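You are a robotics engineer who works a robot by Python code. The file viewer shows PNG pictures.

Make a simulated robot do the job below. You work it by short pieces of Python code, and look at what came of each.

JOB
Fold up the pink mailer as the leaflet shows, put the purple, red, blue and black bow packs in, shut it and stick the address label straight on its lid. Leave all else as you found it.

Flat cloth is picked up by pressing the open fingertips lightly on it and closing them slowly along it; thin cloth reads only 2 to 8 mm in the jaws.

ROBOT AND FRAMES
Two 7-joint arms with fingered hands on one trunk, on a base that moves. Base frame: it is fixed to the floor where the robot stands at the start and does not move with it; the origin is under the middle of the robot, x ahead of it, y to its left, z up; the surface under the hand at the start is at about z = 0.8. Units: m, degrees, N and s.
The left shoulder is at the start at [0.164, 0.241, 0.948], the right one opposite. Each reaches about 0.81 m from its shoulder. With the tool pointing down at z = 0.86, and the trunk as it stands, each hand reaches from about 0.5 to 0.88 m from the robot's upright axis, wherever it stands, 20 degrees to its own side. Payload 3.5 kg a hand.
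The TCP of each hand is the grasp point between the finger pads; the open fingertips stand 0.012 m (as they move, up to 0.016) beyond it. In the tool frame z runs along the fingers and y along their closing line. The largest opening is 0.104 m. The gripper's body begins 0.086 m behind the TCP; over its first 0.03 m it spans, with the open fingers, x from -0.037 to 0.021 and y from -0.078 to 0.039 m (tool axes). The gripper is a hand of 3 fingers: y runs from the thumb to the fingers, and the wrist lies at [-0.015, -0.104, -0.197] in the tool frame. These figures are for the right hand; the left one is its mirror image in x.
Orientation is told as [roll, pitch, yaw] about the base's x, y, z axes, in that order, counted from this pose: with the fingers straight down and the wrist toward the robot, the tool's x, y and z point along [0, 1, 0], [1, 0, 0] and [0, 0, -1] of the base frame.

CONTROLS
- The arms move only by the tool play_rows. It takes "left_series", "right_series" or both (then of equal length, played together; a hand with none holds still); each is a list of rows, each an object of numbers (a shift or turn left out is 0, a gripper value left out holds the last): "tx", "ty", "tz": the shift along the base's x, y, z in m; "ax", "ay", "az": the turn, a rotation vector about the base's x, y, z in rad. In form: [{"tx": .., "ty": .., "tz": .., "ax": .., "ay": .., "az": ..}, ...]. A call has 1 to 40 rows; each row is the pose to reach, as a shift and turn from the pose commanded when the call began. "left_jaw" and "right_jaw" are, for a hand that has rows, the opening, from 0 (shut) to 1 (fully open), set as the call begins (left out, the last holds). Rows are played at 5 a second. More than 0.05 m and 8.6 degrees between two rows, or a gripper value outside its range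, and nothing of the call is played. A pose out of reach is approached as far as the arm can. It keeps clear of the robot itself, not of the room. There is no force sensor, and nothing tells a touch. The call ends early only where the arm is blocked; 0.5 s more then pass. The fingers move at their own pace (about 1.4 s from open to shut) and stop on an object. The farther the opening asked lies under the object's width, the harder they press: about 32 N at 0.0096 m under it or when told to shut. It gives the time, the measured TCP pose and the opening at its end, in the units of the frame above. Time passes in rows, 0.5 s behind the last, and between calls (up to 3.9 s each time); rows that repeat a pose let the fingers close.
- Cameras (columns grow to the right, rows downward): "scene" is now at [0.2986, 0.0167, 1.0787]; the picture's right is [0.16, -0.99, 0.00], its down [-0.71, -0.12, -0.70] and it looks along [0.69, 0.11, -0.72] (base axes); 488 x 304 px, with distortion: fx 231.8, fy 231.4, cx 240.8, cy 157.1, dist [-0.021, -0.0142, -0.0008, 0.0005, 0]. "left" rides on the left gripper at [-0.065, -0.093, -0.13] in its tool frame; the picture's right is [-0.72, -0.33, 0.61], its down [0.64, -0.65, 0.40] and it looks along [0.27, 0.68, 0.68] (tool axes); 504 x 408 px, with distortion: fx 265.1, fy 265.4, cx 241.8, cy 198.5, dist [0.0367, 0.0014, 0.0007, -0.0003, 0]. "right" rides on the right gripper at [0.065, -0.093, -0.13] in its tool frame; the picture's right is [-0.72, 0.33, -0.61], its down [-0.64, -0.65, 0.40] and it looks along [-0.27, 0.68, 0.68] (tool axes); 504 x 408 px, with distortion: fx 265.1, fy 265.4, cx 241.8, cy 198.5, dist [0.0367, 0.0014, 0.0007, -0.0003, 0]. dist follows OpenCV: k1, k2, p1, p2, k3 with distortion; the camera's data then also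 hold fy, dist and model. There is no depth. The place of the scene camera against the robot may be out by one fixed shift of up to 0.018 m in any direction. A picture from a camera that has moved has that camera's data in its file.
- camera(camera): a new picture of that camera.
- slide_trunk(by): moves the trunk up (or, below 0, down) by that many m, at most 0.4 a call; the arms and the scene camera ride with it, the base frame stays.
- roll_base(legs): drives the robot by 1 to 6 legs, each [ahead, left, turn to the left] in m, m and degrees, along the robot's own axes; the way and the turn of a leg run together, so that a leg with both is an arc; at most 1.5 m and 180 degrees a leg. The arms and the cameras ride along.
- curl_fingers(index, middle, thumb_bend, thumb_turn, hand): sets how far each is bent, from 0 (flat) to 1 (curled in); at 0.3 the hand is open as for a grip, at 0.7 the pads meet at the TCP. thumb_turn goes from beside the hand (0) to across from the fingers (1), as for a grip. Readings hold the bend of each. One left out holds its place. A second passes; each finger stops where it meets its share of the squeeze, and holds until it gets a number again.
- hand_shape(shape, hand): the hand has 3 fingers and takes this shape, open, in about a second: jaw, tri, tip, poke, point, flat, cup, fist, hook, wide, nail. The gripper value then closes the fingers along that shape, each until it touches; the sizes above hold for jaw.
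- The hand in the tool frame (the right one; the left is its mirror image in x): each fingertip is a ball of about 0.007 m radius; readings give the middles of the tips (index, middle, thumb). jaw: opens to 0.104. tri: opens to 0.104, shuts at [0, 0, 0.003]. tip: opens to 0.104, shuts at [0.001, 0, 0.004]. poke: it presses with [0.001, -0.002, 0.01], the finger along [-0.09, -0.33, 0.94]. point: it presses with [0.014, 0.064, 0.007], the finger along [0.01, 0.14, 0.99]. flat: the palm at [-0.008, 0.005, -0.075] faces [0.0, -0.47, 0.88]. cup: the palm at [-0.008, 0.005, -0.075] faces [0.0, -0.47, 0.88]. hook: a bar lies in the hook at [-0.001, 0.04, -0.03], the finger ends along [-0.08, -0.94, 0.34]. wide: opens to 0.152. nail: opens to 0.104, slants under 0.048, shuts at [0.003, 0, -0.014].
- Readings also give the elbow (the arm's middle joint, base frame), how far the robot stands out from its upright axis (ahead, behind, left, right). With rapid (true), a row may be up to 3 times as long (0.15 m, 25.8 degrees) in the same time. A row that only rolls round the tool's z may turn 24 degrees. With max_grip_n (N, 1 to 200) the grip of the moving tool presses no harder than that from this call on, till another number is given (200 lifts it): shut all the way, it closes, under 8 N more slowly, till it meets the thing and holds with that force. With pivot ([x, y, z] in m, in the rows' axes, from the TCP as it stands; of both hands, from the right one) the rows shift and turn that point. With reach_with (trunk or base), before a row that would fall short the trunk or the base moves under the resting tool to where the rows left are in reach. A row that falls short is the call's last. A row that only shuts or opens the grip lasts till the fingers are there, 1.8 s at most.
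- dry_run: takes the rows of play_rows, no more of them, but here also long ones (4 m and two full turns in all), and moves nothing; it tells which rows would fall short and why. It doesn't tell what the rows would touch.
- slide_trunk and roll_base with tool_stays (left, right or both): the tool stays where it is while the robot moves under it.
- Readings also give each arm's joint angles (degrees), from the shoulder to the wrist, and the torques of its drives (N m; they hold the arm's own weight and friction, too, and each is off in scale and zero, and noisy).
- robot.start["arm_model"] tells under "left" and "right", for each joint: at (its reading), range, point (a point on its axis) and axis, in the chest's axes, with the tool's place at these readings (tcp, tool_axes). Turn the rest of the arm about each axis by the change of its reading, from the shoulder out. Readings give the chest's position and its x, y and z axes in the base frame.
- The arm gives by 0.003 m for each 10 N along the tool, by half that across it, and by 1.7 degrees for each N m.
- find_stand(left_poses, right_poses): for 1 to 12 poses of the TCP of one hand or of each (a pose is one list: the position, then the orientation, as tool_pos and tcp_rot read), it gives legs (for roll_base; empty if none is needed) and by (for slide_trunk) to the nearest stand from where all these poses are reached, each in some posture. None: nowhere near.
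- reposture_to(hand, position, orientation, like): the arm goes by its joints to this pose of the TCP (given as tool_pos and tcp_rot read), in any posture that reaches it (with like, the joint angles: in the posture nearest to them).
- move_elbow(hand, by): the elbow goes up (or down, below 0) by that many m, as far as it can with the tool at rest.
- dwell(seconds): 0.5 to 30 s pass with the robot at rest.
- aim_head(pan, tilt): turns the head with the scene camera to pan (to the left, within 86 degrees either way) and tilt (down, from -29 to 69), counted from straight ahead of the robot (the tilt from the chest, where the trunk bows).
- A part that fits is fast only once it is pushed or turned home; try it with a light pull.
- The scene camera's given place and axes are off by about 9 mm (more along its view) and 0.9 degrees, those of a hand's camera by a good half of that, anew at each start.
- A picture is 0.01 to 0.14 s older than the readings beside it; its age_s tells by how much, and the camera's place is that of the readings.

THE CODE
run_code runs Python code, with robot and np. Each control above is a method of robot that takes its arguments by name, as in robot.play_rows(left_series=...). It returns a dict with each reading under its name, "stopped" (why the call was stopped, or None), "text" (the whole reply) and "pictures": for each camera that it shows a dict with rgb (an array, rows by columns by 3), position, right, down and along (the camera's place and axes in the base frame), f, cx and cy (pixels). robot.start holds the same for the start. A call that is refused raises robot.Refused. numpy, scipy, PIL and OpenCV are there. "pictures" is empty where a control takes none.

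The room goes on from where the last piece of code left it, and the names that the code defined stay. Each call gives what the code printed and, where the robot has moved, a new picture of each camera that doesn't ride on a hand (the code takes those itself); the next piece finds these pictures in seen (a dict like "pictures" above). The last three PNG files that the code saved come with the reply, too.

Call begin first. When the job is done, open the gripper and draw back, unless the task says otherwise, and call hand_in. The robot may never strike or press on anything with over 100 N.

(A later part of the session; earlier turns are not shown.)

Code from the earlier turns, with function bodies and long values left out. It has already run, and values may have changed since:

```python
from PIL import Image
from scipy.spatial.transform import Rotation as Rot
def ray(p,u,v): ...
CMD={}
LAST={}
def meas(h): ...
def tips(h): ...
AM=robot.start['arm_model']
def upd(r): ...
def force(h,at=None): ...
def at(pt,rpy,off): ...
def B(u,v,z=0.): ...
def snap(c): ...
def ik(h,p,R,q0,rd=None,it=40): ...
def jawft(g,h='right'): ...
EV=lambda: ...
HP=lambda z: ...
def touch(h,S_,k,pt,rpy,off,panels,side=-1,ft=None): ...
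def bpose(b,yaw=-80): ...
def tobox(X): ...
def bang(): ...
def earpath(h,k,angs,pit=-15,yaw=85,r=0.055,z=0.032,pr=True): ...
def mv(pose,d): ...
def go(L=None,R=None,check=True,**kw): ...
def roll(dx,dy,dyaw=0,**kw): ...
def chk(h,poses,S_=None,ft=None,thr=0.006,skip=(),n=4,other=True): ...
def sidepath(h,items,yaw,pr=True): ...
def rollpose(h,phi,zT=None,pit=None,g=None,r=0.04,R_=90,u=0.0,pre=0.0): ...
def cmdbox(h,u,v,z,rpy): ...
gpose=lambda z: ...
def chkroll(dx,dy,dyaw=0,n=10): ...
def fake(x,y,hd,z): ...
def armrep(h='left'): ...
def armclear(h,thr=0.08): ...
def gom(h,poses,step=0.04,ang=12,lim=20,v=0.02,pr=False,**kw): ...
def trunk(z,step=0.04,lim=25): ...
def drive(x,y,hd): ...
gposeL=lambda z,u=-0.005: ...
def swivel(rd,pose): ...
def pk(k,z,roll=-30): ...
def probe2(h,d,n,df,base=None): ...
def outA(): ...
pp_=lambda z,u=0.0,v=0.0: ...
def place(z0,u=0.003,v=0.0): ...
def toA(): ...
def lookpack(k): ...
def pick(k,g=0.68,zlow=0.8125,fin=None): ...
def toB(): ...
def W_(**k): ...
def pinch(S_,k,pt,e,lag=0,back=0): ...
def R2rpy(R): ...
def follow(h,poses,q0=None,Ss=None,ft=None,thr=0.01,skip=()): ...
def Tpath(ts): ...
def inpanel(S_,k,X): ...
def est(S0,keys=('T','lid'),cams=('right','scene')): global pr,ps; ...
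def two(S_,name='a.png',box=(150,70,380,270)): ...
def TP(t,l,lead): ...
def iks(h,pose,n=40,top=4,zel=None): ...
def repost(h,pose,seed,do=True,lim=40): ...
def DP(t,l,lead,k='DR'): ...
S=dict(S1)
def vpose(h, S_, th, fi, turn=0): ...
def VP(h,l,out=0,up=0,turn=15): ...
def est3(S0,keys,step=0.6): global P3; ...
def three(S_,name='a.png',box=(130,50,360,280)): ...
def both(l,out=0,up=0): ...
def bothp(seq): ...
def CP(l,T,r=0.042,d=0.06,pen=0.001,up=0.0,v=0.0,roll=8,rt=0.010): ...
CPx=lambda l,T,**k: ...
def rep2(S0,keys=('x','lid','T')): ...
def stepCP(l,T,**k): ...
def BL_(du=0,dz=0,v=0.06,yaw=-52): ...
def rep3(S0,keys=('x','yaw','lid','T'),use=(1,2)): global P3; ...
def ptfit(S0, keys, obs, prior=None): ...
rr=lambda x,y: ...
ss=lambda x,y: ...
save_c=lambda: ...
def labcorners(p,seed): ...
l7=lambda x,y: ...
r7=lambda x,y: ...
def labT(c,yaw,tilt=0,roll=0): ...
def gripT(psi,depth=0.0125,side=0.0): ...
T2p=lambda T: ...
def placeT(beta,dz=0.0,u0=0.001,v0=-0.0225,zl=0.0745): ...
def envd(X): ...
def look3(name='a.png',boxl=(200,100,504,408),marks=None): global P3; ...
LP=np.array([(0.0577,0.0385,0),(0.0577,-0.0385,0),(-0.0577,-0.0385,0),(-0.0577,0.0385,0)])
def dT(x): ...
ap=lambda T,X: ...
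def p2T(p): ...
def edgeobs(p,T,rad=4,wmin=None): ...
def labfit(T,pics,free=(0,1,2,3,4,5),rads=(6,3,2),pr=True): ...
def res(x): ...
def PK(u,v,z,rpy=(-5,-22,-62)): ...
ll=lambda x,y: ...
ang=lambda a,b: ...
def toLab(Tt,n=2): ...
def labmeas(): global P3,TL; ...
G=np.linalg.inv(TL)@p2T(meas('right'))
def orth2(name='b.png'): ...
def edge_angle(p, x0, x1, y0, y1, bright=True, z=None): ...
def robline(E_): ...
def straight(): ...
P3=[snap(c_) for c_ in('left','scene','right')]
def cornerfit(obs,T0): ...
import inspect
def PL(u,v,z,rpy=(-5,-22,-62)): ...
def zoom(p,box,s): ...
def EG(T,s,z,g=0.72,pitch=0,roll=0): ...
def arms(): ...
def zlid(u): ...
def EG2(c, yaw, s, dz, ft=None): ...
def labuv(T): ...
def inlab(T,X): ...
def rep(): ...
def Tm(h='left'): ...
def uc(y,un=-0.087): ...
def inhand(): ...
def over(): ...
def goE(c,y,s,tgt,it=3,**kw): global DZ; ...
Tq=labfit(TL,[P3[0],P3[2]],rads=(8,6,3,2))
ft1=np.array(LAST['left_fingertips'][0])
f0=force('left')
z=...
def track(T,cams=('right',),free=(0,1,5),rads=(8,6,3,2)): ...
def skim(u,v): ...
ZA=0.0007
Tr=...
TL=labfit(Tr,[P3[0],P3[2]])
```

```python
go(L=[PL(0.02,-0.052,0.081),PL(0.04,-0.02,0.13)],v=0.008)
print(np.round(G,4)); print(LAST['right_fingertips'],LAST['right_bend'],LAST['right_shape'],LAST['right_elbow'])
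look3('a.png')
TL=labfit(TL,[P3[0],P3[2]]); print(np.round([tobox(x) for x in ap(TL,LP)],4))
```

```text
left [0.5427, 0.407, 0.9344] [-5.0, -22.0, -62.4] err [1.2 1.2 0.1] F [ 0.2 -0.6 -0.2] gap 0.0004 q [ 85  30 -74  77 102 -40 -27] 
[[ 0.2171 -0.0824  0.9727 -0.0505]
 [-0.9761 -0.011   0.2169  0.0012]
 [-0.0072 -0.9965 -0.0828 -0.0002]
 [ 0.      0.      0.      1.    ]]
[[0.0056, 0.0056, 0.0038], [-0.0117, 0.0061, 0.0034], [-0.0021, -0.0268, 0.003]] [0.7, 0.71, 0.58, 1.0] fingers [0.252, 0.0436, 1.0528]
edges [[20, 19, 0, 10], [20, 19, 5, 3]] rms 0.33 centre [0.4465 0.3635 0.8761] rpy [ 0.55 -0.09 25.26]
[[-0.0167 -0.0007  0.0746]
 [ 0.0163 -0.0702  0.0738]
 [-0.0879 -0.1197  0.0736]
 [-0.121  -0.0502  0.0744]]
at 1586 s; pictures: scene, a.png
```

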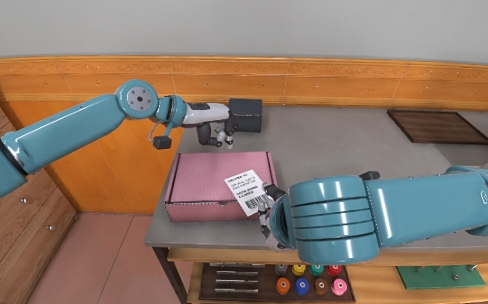

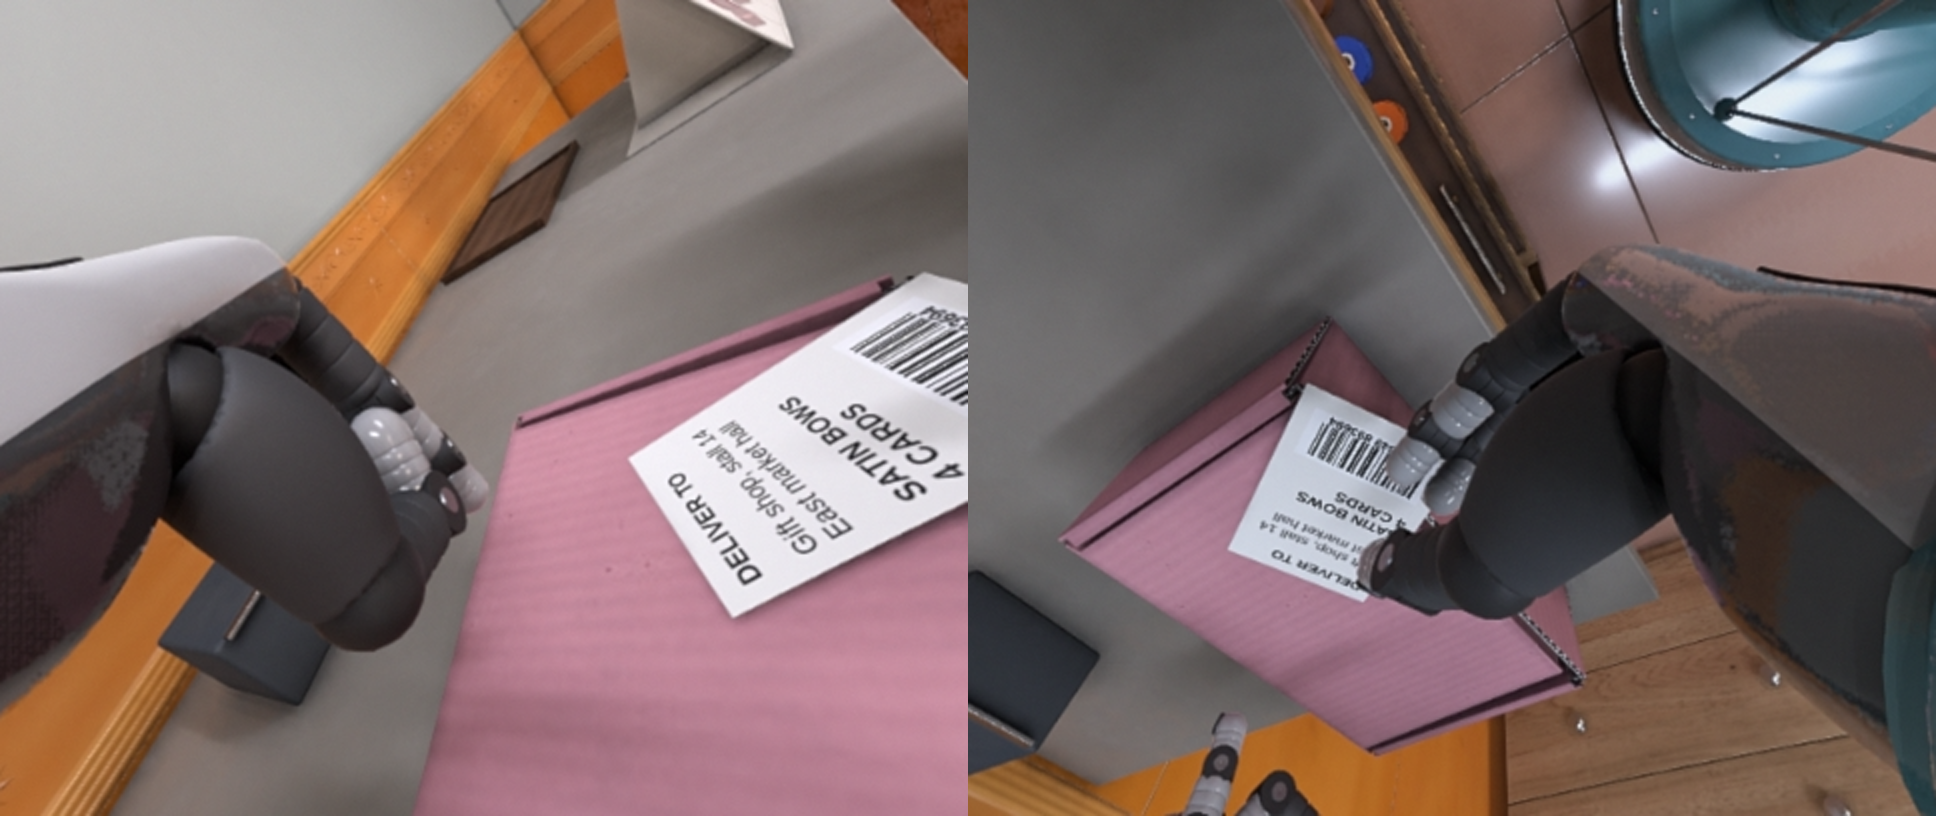

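```python
FR0=jawft(1.0,'right'); FR0[0,2]=0.003
def RP(u,v,z,yaw,a=26,ft=None,roll=0):
    ft=FR0 if ft is None else np.array(ft)
    yw=np.radians(yaw+S['yaw']); a=np.radians(a)
    zt=np.array([np.cos(yw)*np.cos(a),np.sin(yw)*np.cos(a),-np.sin(a)]); yt=np.array([-np.cos(yw)*np.sin(a),-np.sin(yw)*np.sin(a),-np.cos(a)])
    R=np.c_[np.cross(yt,zt),yt,zt]; R=Rot.from_rotvec(np.radians(roll)*np.array([np.cos(yw),np.sin(yw),0])).as_matrix()@R
    return at(B(u,v,z),R,ft[:2].mean(0))
seq=[RP(-0.125,-0.095,0.06,25),RP(-0.10,-0.083,0.08,25),RP(-0.07,-0.07,0.085,25),RP(-0.083,-0.0225,0.085,0),RP(-0.055,-0.0225,0.078,0),RP(-0.075,-0.0225,0.085,0)]
rg=np.array(AM['right']['range'])
for dx,dy in ((0,0),(-0.06,0),(-0.1,0),(-0.06,0.08),(-0.1,0.08),(-0.1,0.15)):
    rd={'chest axes':LAST['chest axes'],'chest position':np.array(LAST['chest position'])+[dx,dy,0]}; q=LAST['right_joint angles']; o=[]
    for P_ in seq:
        q,e=ik('right',P_[0],P_[1],q,rd,it=80); o.append((int(np.minimum(q-rg[:,0],rg[:,1]-q).min()),round(e*1000)))
    print(dx,dy,o,np.round(q))
```

```text
0 0 [(17, 0), (24, 0), (29, 0), (15, 0), (19, 0), (16, 0)] [ 91.   7. -81. 101.  54. -98. -95.]
-0.06 0 [(31, 0), (33, 0), (34, 0), (22, 0), (26, 0), (23, 0)] [  92.    5.  -80.   86.   54.  -92. -105.]
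-0.1 0 [(36, 0), (36, 0), (31, 0), (25, 0), (22, 0), (24, 0)] [  93.    2.  -80.   74.   55.  -87. -112.]
-0.06 0.08 [(26, 0), (32, 0), (32, 0), (23, 0), (27, 0), (24, 0)] [  92.   19.  -79.   98.   56.  -91. -108.]
-0.1 0.08 [(32, 0), (29, 0), (25, 0), (27, 0), (31, 0), (28, 0)] [  93.   16.  -79.   86.   57.  -86. -114.]
-0.1 0.15 [(22, 0), (20, 0), (17, 0), (29, 0), (33, 0), (30, 0)] [  92.   27.  -79.   93.   58.  -84. -119.]
at 1586 s; pictures: none, as the robot has not moved
```

```python
P_=RP(-0.128,-0.096,0.10,25); print(P_[0],R2rpy(P_[1]))
chk('right',[P_,RP(-0.128,-0.096,0.06,25),RP(-0.103,-0.084,0.06,25)],ft=FR0)
gom('right',[P_],lim=8)
upd(robot.hand_shape(shape='jaw',hand='right')); go(R=P_,rj=1.0,hold=3,check=False)
gom('left',[PL(-0.03,0.04,0.125)],lim=8)
print(LAST['right_fingertips'],arms())
look3('a.png')
```

```text
[0.3924 0.3351 0.9566] [   0.    64.  -155.1]
right clear {} arms (91, 'thtip', 'idx')
right [0.3931, 0.3368, 0.9565] [-0.1, 63.8, -155.5] err [ 0.7  1.7 -0.1] F [ 0.1  0.4 -1.1] gap 0.0188 q [  91   30  -78  127   62  -90 -115] leaf 0.39
  elbow [0.2507, 0.0201, 1.0849] {}
right [0.393, 0.3368, 0.9565] [0.0, 64.0, -155.4] err [ 0.6  1.7 -0.1] F [-0.  -0.  -0.7] gap 0.0965 q [  91   30  -78  127   62  -90 -115] leaf 0.39
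left [0.4711, 0.4659, 0.9295] [-4.8, -22.1, -62.4] err [-0.6 -0.1  0.2] F [ 0.5 -0.7 -0.4] gap 0.0004 q [ 82  48 -75 100  98 -36 -19] 
  elbow [0.2297, 0.8413, 1.0628] {}
[[0.0061, 0.0572, 0.0031], [-0.0115, 0.0587, 0.0041], [-0.0003, -0.0584, 0.0012]] (106, 'idx', 'thtip')
at 1593 s; pictures: scene, a.png
```

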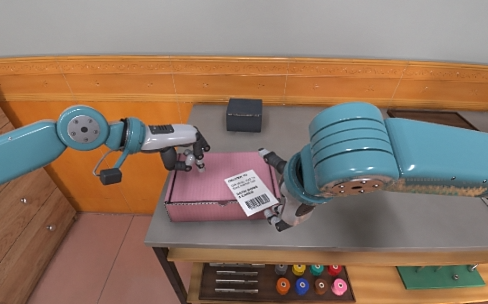

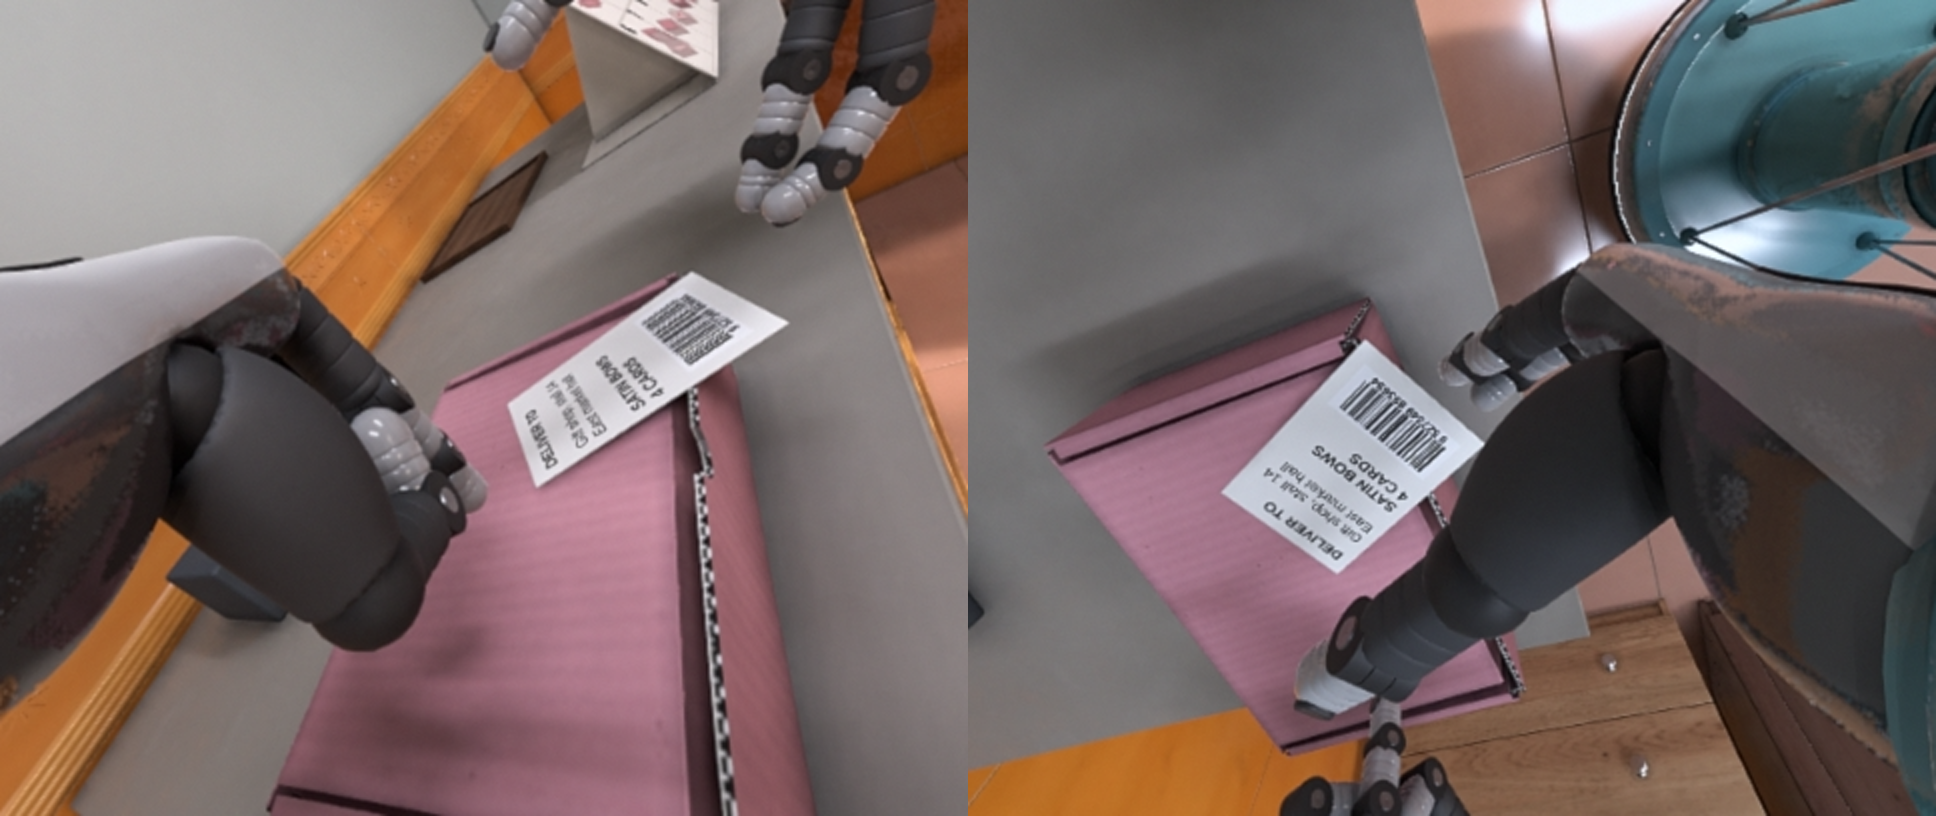

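```python
pT,RT=meas('right')
def onx(p,uv,xt):
    o=np.array(p['position']); d=np.array(ray(p,uv)).reshape(-1)[-3:]; n=RT[:,0]; t=(xt-(o-pT)@n)/(d@n); return (o+t*d-pT)@RT
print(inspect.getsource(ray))
for nm,uv,xt in (('tip',(783,205),-0.0115),('dip',(840,168),-0.022),('pip',(907,75),-0.027),('tipI',(752,195),0.006),('dipI',(778,150),0.002)):
    print(nm,np.round(onx(P3[0],ll(*uv),xt),4))
TL=labfit(TL,[P3[0],P3[2]]); print(np.round([tobox(x) for x in ap(TL,LP)],4))
Tr=labfit(TL,[P3[2]],free=(0,1,5))
Image.fromarray(np.hstack([zoom(P3[0],(330,0,504,200),5),zoom(P3[2],(160,120,334,320),5)])).save('b.png')
```

```text
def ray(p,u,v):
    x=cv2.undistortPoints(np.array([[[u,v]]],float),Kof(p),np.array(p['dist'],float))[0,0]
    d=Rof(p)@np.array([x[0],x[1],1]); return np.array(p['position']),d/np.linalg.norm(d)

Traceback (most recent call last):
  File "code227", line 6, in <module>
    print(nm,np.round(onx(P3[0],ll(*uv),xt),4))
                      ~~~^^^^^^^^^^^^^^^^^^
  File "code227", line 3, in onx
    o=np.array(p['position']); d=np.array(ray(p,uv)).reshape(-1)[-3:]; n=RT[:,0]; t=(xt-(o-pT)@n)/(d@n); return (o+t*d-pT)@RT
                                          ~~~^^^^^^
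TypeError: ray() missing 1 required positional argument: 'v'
at 1593 s; pictures: none, as the robot has not moved
```

```python
def onx(p,uv,xt):
    o,d=ray(p,*uv); n=RT[:,0]; t=(xt-(o-pT)@n)/(d@n); return (o+t*d-pT)@RT
for nm,uv,xt in (('tip',(783,205),-0.0115),('dip',(840,168),-0.022),('pip',(907,75),-0.027),('tipI',(752,195),0.006),('dipI',(778,150),0.002)):
    print(nm,np.round(onx(P3[0],ll(*uv),xt),4))
TL=labfit(TL,[P3[0],P3[2]]); print(np.round([tobox(x) for x in ap(TL,LP)],4))
Tr=labfit(TL,[P3[2]],free=(0,1,5))
Image.fromarray(np.hstack([zoom(P3[0],(330,0,504,200),5),zoom(P3[2],(160,120,334,320),5)])).save('b.png')
```

```text
tip [-0.0115  0.057   0.0022]
dip [-0.022   0.0598 -0.014 ]
pip [-0.027   0.0551 -0.0416]
tipI [0.006  0.0542 0.0018]
dipI [ 0.002   0.0499 -0.0146]
edges [[20, 20, 19, 20], [20, 20, 20, 19]] rms 0.18 centre [0.4485 0.3622 0.8762] rpy [-0.21  0.55 24.83]
[[-0.0143 -0.0022  0.0735]
 [ 0.0182 -0.072   0.0738]
 [-0.0864 -0.1207  0.0749]
 [-0.1189 -0.0509  0.0746]]
edges [[20, 20, 20, 18]] rms 0.11 centre [0.4485 0.3622 0.8762] rpy [-0.21  0.55 24.83]
at 1593 s; pictures: b.png
```

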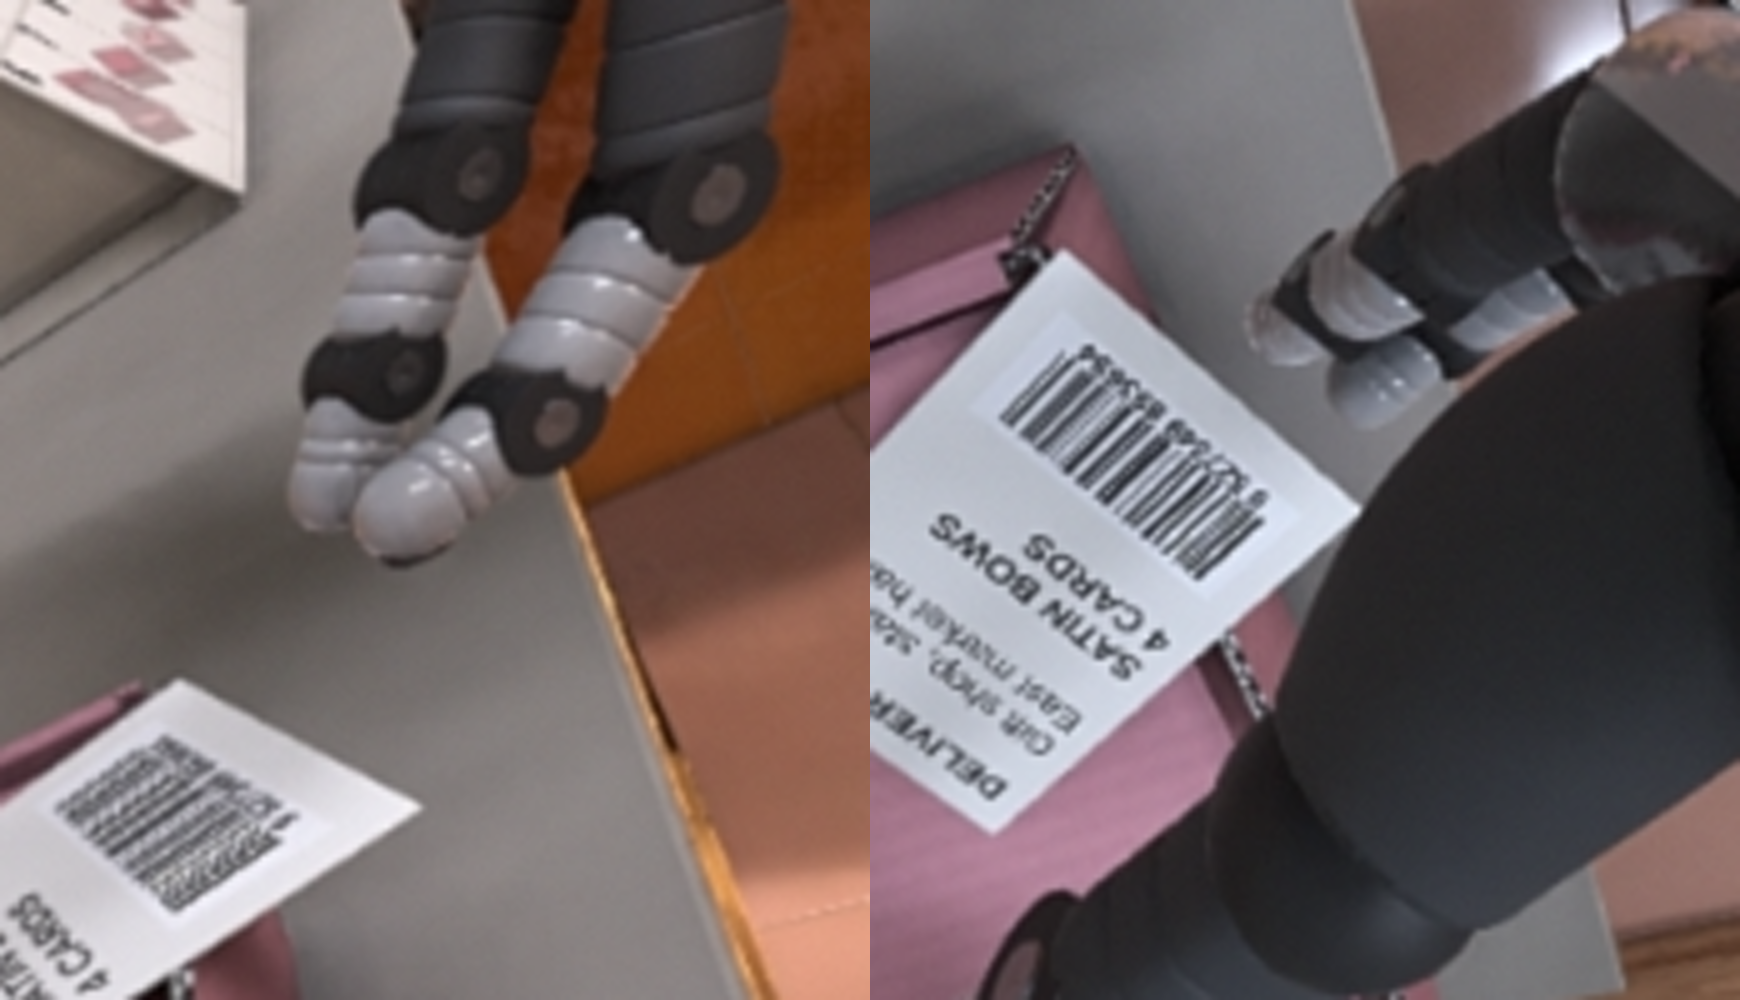

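```python
FR=np.array([[0.006,0.0578,0.0031],[-0.0115,0.0585,0.0038],[0,-0.0584,0.0012]])
def nearpt(T,dx=0,dy=0): return tobox(ap(T,[[-0.0577+dx,dy,0]])[0])
c,y=labuv(TL); A_=28
n0=nearpt(TL,-0.022); n1=nearpt(TL,0.001); print(n0,n1,y)
go(R=[RP(n0[0],n0[1],0.09,y,A_,FR),RP(n0[0],n0[1],0.059,y,A_,FR)],v=0.008)
def rrep(T=None):
    T=TL if T is None else T; t=tips('right')[:2]
    print('tips box',np.round([tobox(x) for x in t],4).tolist(),'in label',np.round((inlab(T,t)+[0.0577,0,0])*1000,1).tolist())
rrep()
go(R=RP(n1[0],n1[1],0.059,y,A_,FR),v=0.004); rrep()
look3('a.png'); TL=labfit(TL,[P3[0],P3[2]]); rrep()
```

```text
[-0.1226 -0.0951  0.0749] [-0.1017 -0.0854  0.0747] 24.983994318601262
right [0.4002, 0.3376, 0.9134] [0.3, 62.0, -155.3] err [ 0.9  1.2 -0.6] F [-0.1 -0.3 -0.2] gap 0.0965 q [  87   30  -81  123   58  -87 -116] leaf 0.38
tips box [[-0.1179, -0.1019, 0.0595], [-0.1251, -0.0858, 0.0576]] in label [[-20.5, -8.0, -15.5], [-20.2, 9.6, -17.3]]
right [0.421, 0.3474, 0.9136] [0.2, 62.0, -155.3] err [ 0.8  1.3 -0.4] F [-1.3 -0.7  0.8] gap 0.0965 q [  87   27  -81  118   58  -86 -119] leaf 0.39
tips box [[-0.0971, -0.092, 0.0597], [-0.1043, -0.0759, 0.0578]] in label [[2.5, -7.9, -15.1], [2.8, 9.7, -16.8]]
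edges [[20, 20, 16, 16], [19, 20, 12, 8]] rms 0.42 centre [0.4481 0.3636 0.8767] rpy [ 0.02  0.61 25.13]
tips box [[-0.0971, -0.092, 0.0597], [-0.1043, -0.0759, 0.0578]] in label [[2.3, -9.0, -15.7], [2.6, 8.5, -17.5]]
at 1598 s; pictures: scene, a.png
```

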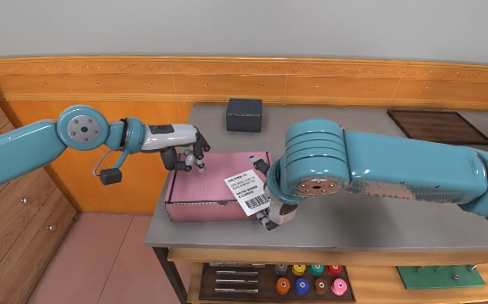

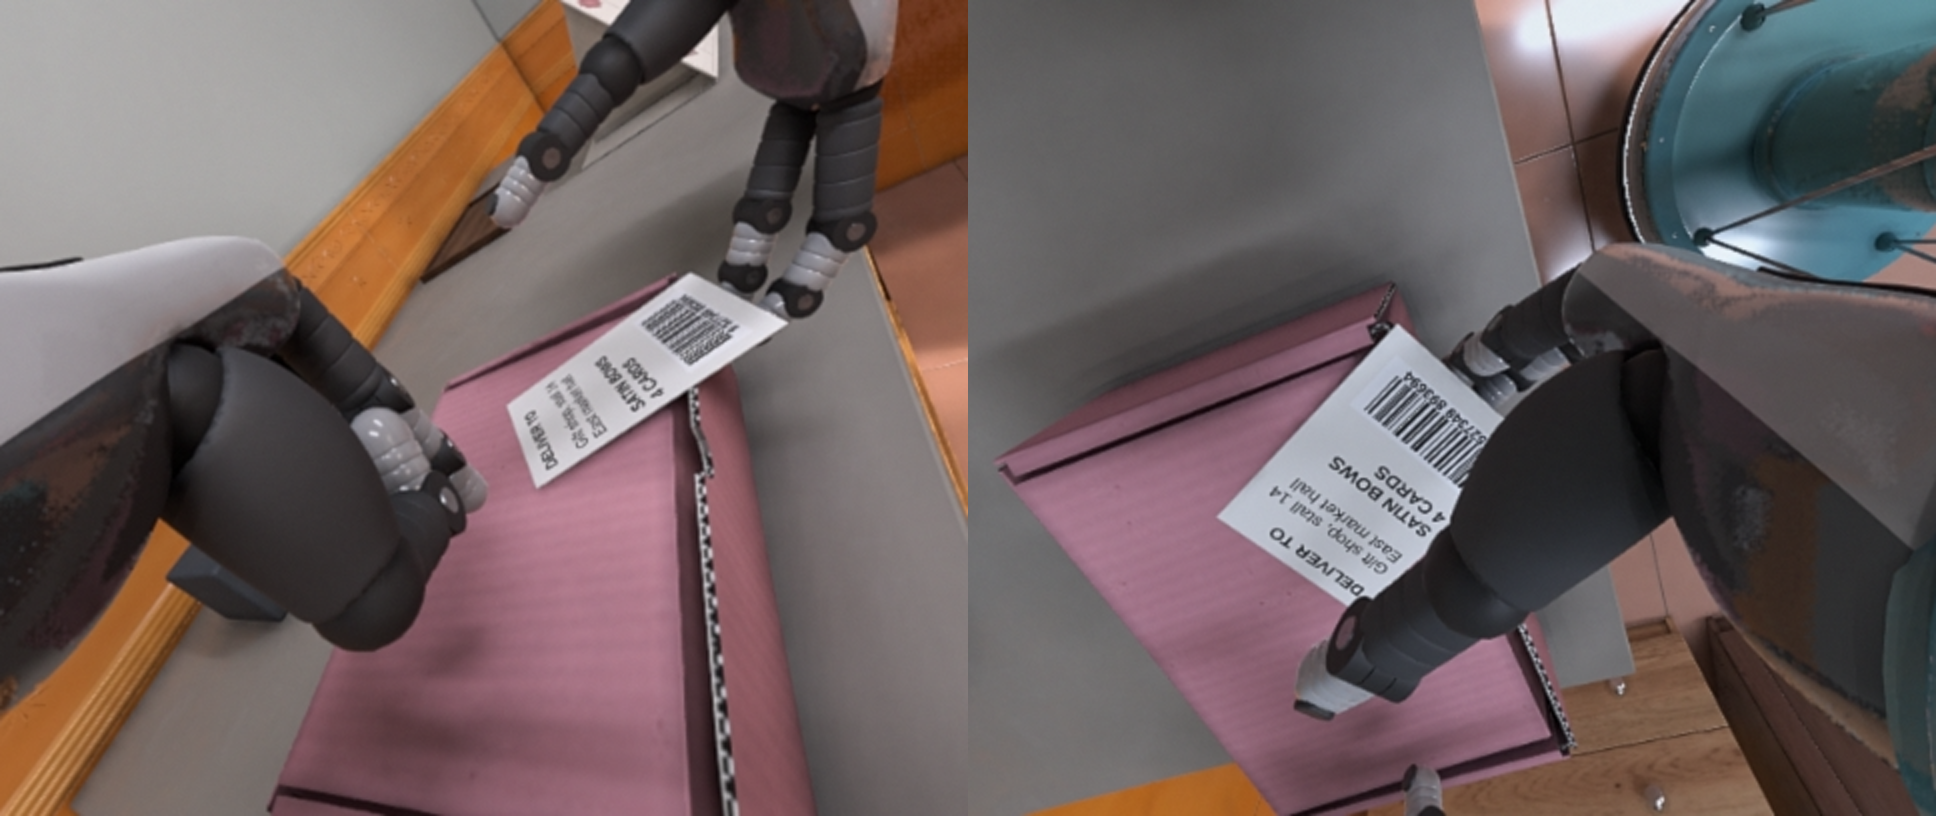

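```python
RL=10
n1=nearpt(TL,0.0,0.002)
go(R=RP(n1[0],n1[1],0.060,y,A_,FR,RL),v=0.003,w=2); rrep()
ex=np.array([np.cos(np.radians(y)),np.sin(np.radians(y))])
def trk(T):
    global P3
    ps=[snap('left'),snap('right')]; T=labfit(T,ps,rads=(8,5,3,2),pr=False); c,yy=labuv(T)
    e=Rot.from_matrix(T[:3,:3]).as_euler('xyz',degrees=True)
    print('label',np.round(c,4),'yaw %.1f roll %.1f tilt %.1f'%(yy,e[0],e[1]),'far',np.round(tobox(ap(T,[[0.0577,0,0]])[0]),4),end=' '); rrep(T); return T
for z in (0.064,0.068,0.072,0.076,0.080,0.085):
    k=0.0018*(max(z-0.065,0)/0.02)**2
    go(R=RP(n1[0]+k*ex[0],n1[1]+k*ex[1],z,y,A_,FR,RL),v=0.002,quiet=True,check=False); TL=trk(TL)
look3('a.png',marks=ap(TL,LP))
```

```text
right [0.424, 0.3416, 0.9145] [-20.0, 60.8, -173.1] err [1.9 1.3 0.8] F [-0.8 -0.7  0.3] gap 0.0965 q [  84   33  -77  118   63  -78 -123] leaf 0.38
tips box [[-0.0976, -0.0896, 0.0601], [-0.1048, -0.0735, 0.0613]] in label [[2.9, -6.7, -15.2], [3.2, 10.9, -14.0]]
label [-0.0471 -0.0598] yaw 26.6 roll -0.5 tilt 1.0 far [ 0.0044 -0.0339  0.0734] tips box [[-0.0978, -0.0895, 0.0648], [-0.1051, -0.0734, 0.066]] in label [[-0.8, -3.8, -10.7], [-0.0, 13.9, -9.3]]
label [-0.048  -0.0592] yaw 26.6 roll -0.7 tilt 1.9 far [ 0.0036 -0.0334  0.0742] tips box [[-0.0978, -0.0899, 0.0675], [-0.105, -0.0738, 0.0687]] in label [[-0.3, -5.1, -10.6], [0.4, 12.5, -9.1]]
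label [-0.0475 -0.0595] yaw 26.6 roll -0.9 tilt 4.1 far [ 0.0039 -0.0338  0.0737] tips box [[-0.0986, -0.0893, 0.0716], [-0.1058, -0.0732, 0.0729]] in label [[-0.7, -3.6, -10.4], [-0.0, 14.0, -8.9]]
label [-0.047  -0.0593] yaw 26.7 roll -0.9 tilt 6.3 far [ 0.0042 -0.0335  0.0735] tips box [[-0.0978, -0.0894, 0.0755], [-0.105, -0.0733, 0.0768]] in label [[-0.5, -3.9, -10.7], [0.3, 13.7, -9.1]]
label [-0.0465 -0.0584] yaw 26.3 roll -0.9 tilt 8.1 far [ 0.0047 -0.0331  0.0738] tips box [[-0.0987, -0.0881, 0.0807], [-0.1059, -0.072, 0.0819]] in label [[-1.5, -3.4, -9.7], [-1.0, 14.2, -8.2]]
label [-0.0454 -0.0588] yaw 26.4 roll -1.1 tilt 9.8 far [ 0.0055 -0.0335  0.0735] tips box [[-0.0964, -0.0895, 0.0837], [-0.1037, -0.0734, 0.0849]] in label [[-0.9, -4.6, -9.8], [-0.4, 13.0, -8.1]]
at 1611 s; pictures: scene, a.png
```

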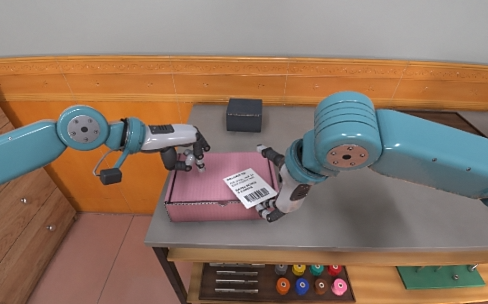

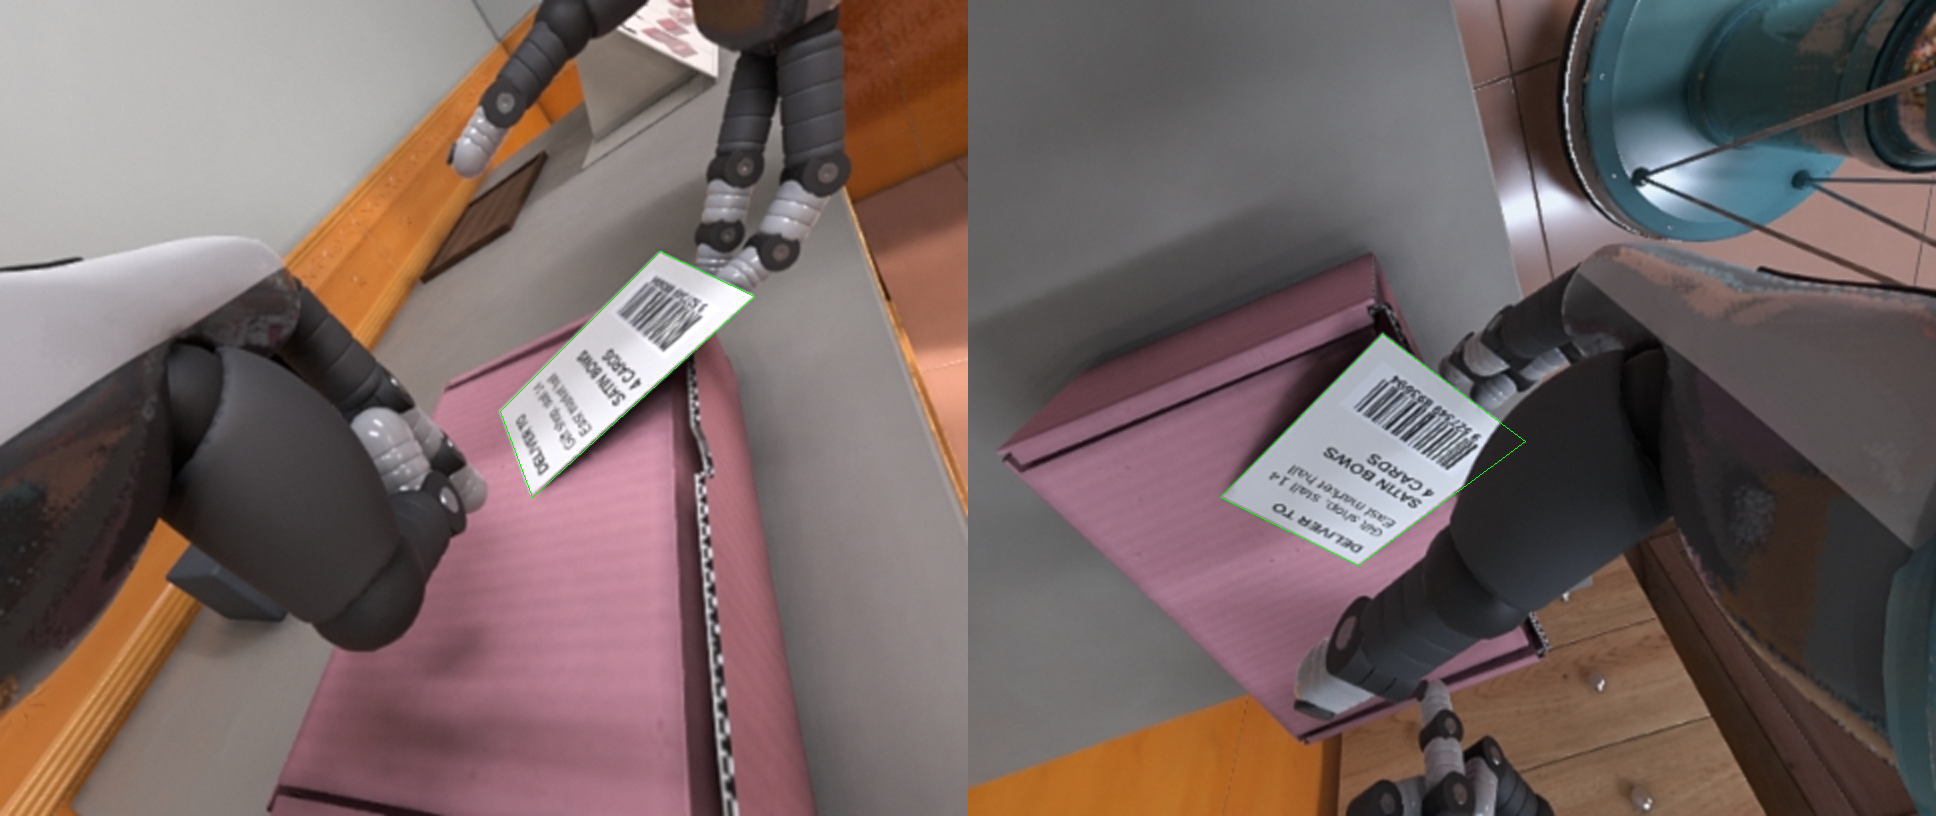

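```python
nn=np.array(n1[:2])+0.0018*ex
ex=np.array([np.cos(np.radians(26)),np.sin(np.radians(26))])
for i in range(4):
    nn=nn+0.006*ex
    go(R=RP(nn[0],nn[1],0.0865,y,A_,FR,RL),v=0.002,quiet=True,check=False)
    Tp=TL.copy(); Tp[:2,3]+=0.006*ex; TL=trk(Tp)
look3('a.png',marks=ap(TL,LP))
```

```text
label [-0.0403 -0.0502] yaw 21.1 roll -0.2 tilt 0.5 far [ 0.0135 -0.0295  0.0741] tips box [[-0.0935, -0.0854, 0.0858], [-0.1006, -0.0693, 0.087]] in label [[-4.6, -13.8, 10.6], [-5.5, 3.8, 11.8]]
label [-0.0408 -0.0497] yaw 21.2 roll -0.0 tilt 0.2 far [ 0.013  -0.0288  0.075 ] tips box [[-0.088, -0.0838, 0.0853], [-0.0951, -0.0677, 0.0865]] in label [[1.3, -14.7, 9.9], [0.4, 2.9, 11.1]]
label [-0.0406 -0.0497] yaw 21.0 roll -0.0 tilt 0.5 far [ 0.0132 -0.029   0.0746] tips box [[-0.0815, -0.0827, 0.0854], [-0.0886, -0.0666, 0.0866]] in label [[7.7, -16.2, 9.9], [6.7, 1.5, 11.1]]
label [-0.0398 -0.0518] yaw 21.2 roll -0.3 tilt 0.3 far [ 0.014  -0.031   0.0734] tips box [[-0.0771, -0.0787, 0.0875], [-0.0843, -0.0625, 0.0887]] in label [[13.2, -11.6, 13.5], [12.3, 6.0, 14.8]]
at 1620 s; pictures: scene, a.png
```

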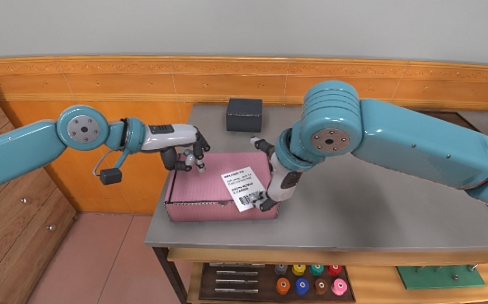

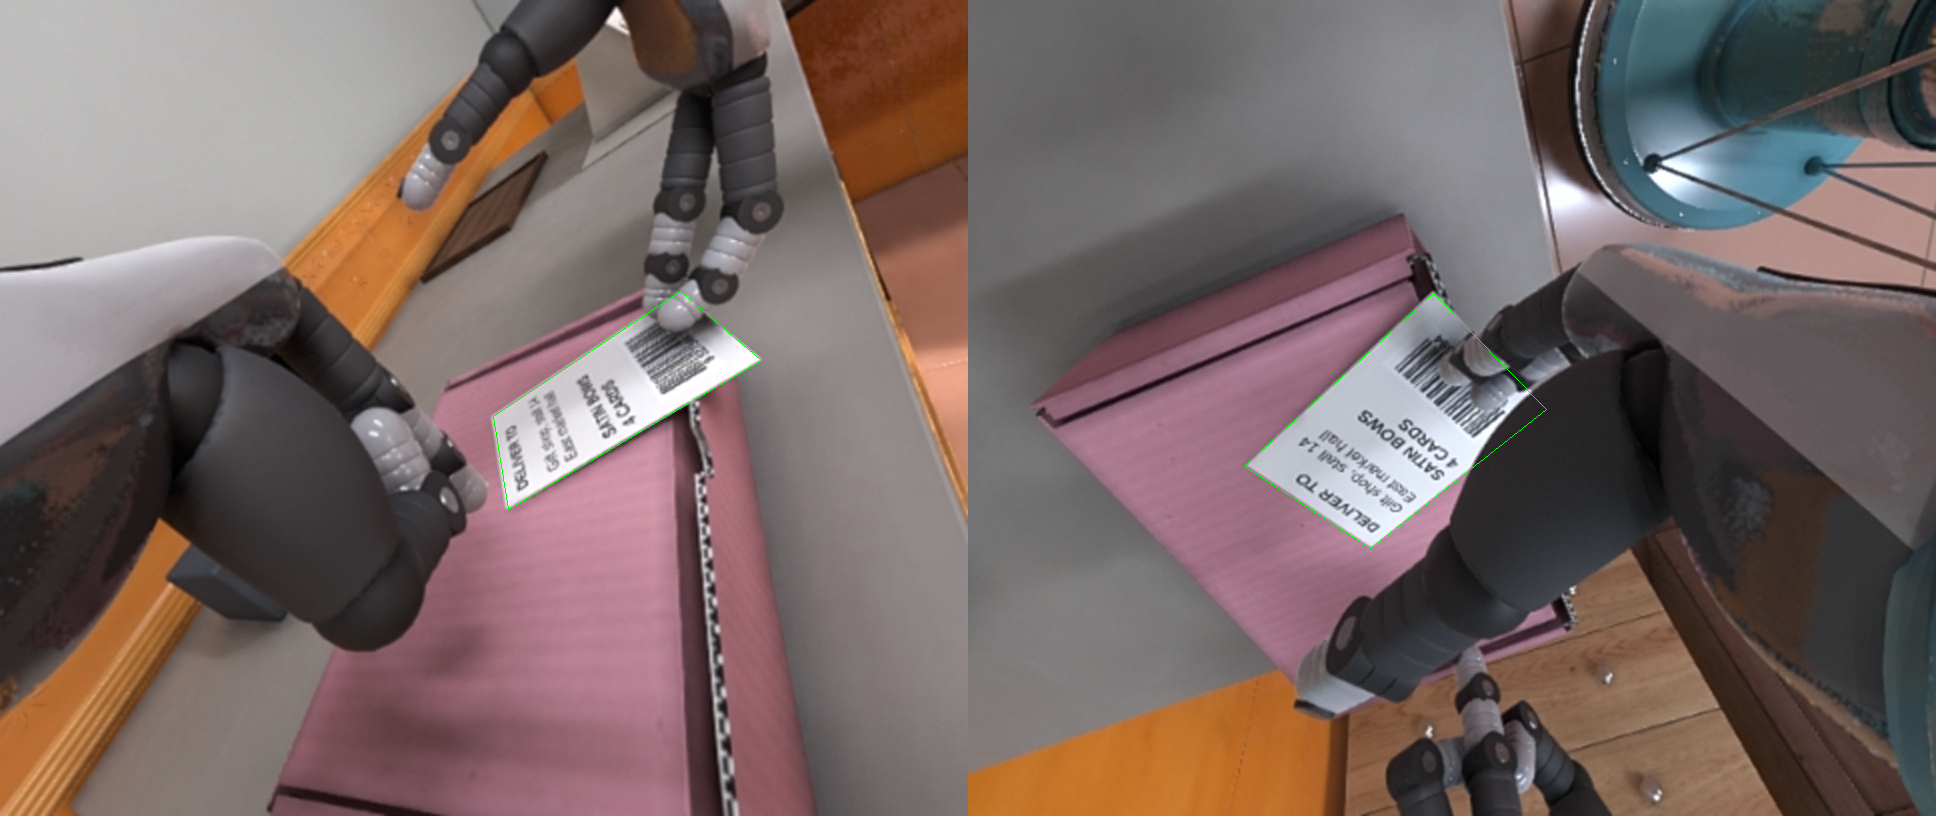

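```python
go(R=[RP(nn[0],nn[1],0.095,y,A_,FR,RL),RP(-0.128,-0.088,0.095,21,22,FR,0)],v=0.008,w=3)
print(LAST['right_bend'])
upd(robot.curl_fingers(index=0.72,hand='right'))
print(LAST['right_bend'],LAST['right_fingertips'])
look3('a.png'); TL=labfit(TL,[P3[0],P3[2]]); print(np.round([tobox(x) for x in ap(TL,LP)],4))
Image.fromarray(np.hstack([zoom(P3[0],(330,0,504,200),5),zoom(P3[2],(160,120,334,320),5)])).save('b.png')
```

```text
right [0.3905, 0.3419, 0.9518] [-0.2, 68.3, -159.5] err [ 1.4  2.  -0.4] F [-0.4  0.1 -0.1] gap 0.0965 q [  89   29  -80  130   55  -91 -107] leaf 0.39
[0.31, 0.3, 0.35, 0.97]
[0.47, 0.3, 0.35, 0.98] [[0.0095, 0.0345, 0.007], [-0.0115, 0.0587, 0.0041], [-0.0002, -0.0594, 0.0014]]
edges [[20, 20, 20, 20], [20, 20, 20, 20]] rms 0.46 centre [0.4586 0.3732 0.8764] rpy [-0.12  0.06 21.16]
[[-0.0005  0.0064  0.0743]
 [ 0.0274 -0.0653  0.0745]
 [-0.0801 -0.1073  0.0746]
 [-0.1081 -0.0355  0.0744]]
at 1625 s; pictures: scene, a.png, b.png
```

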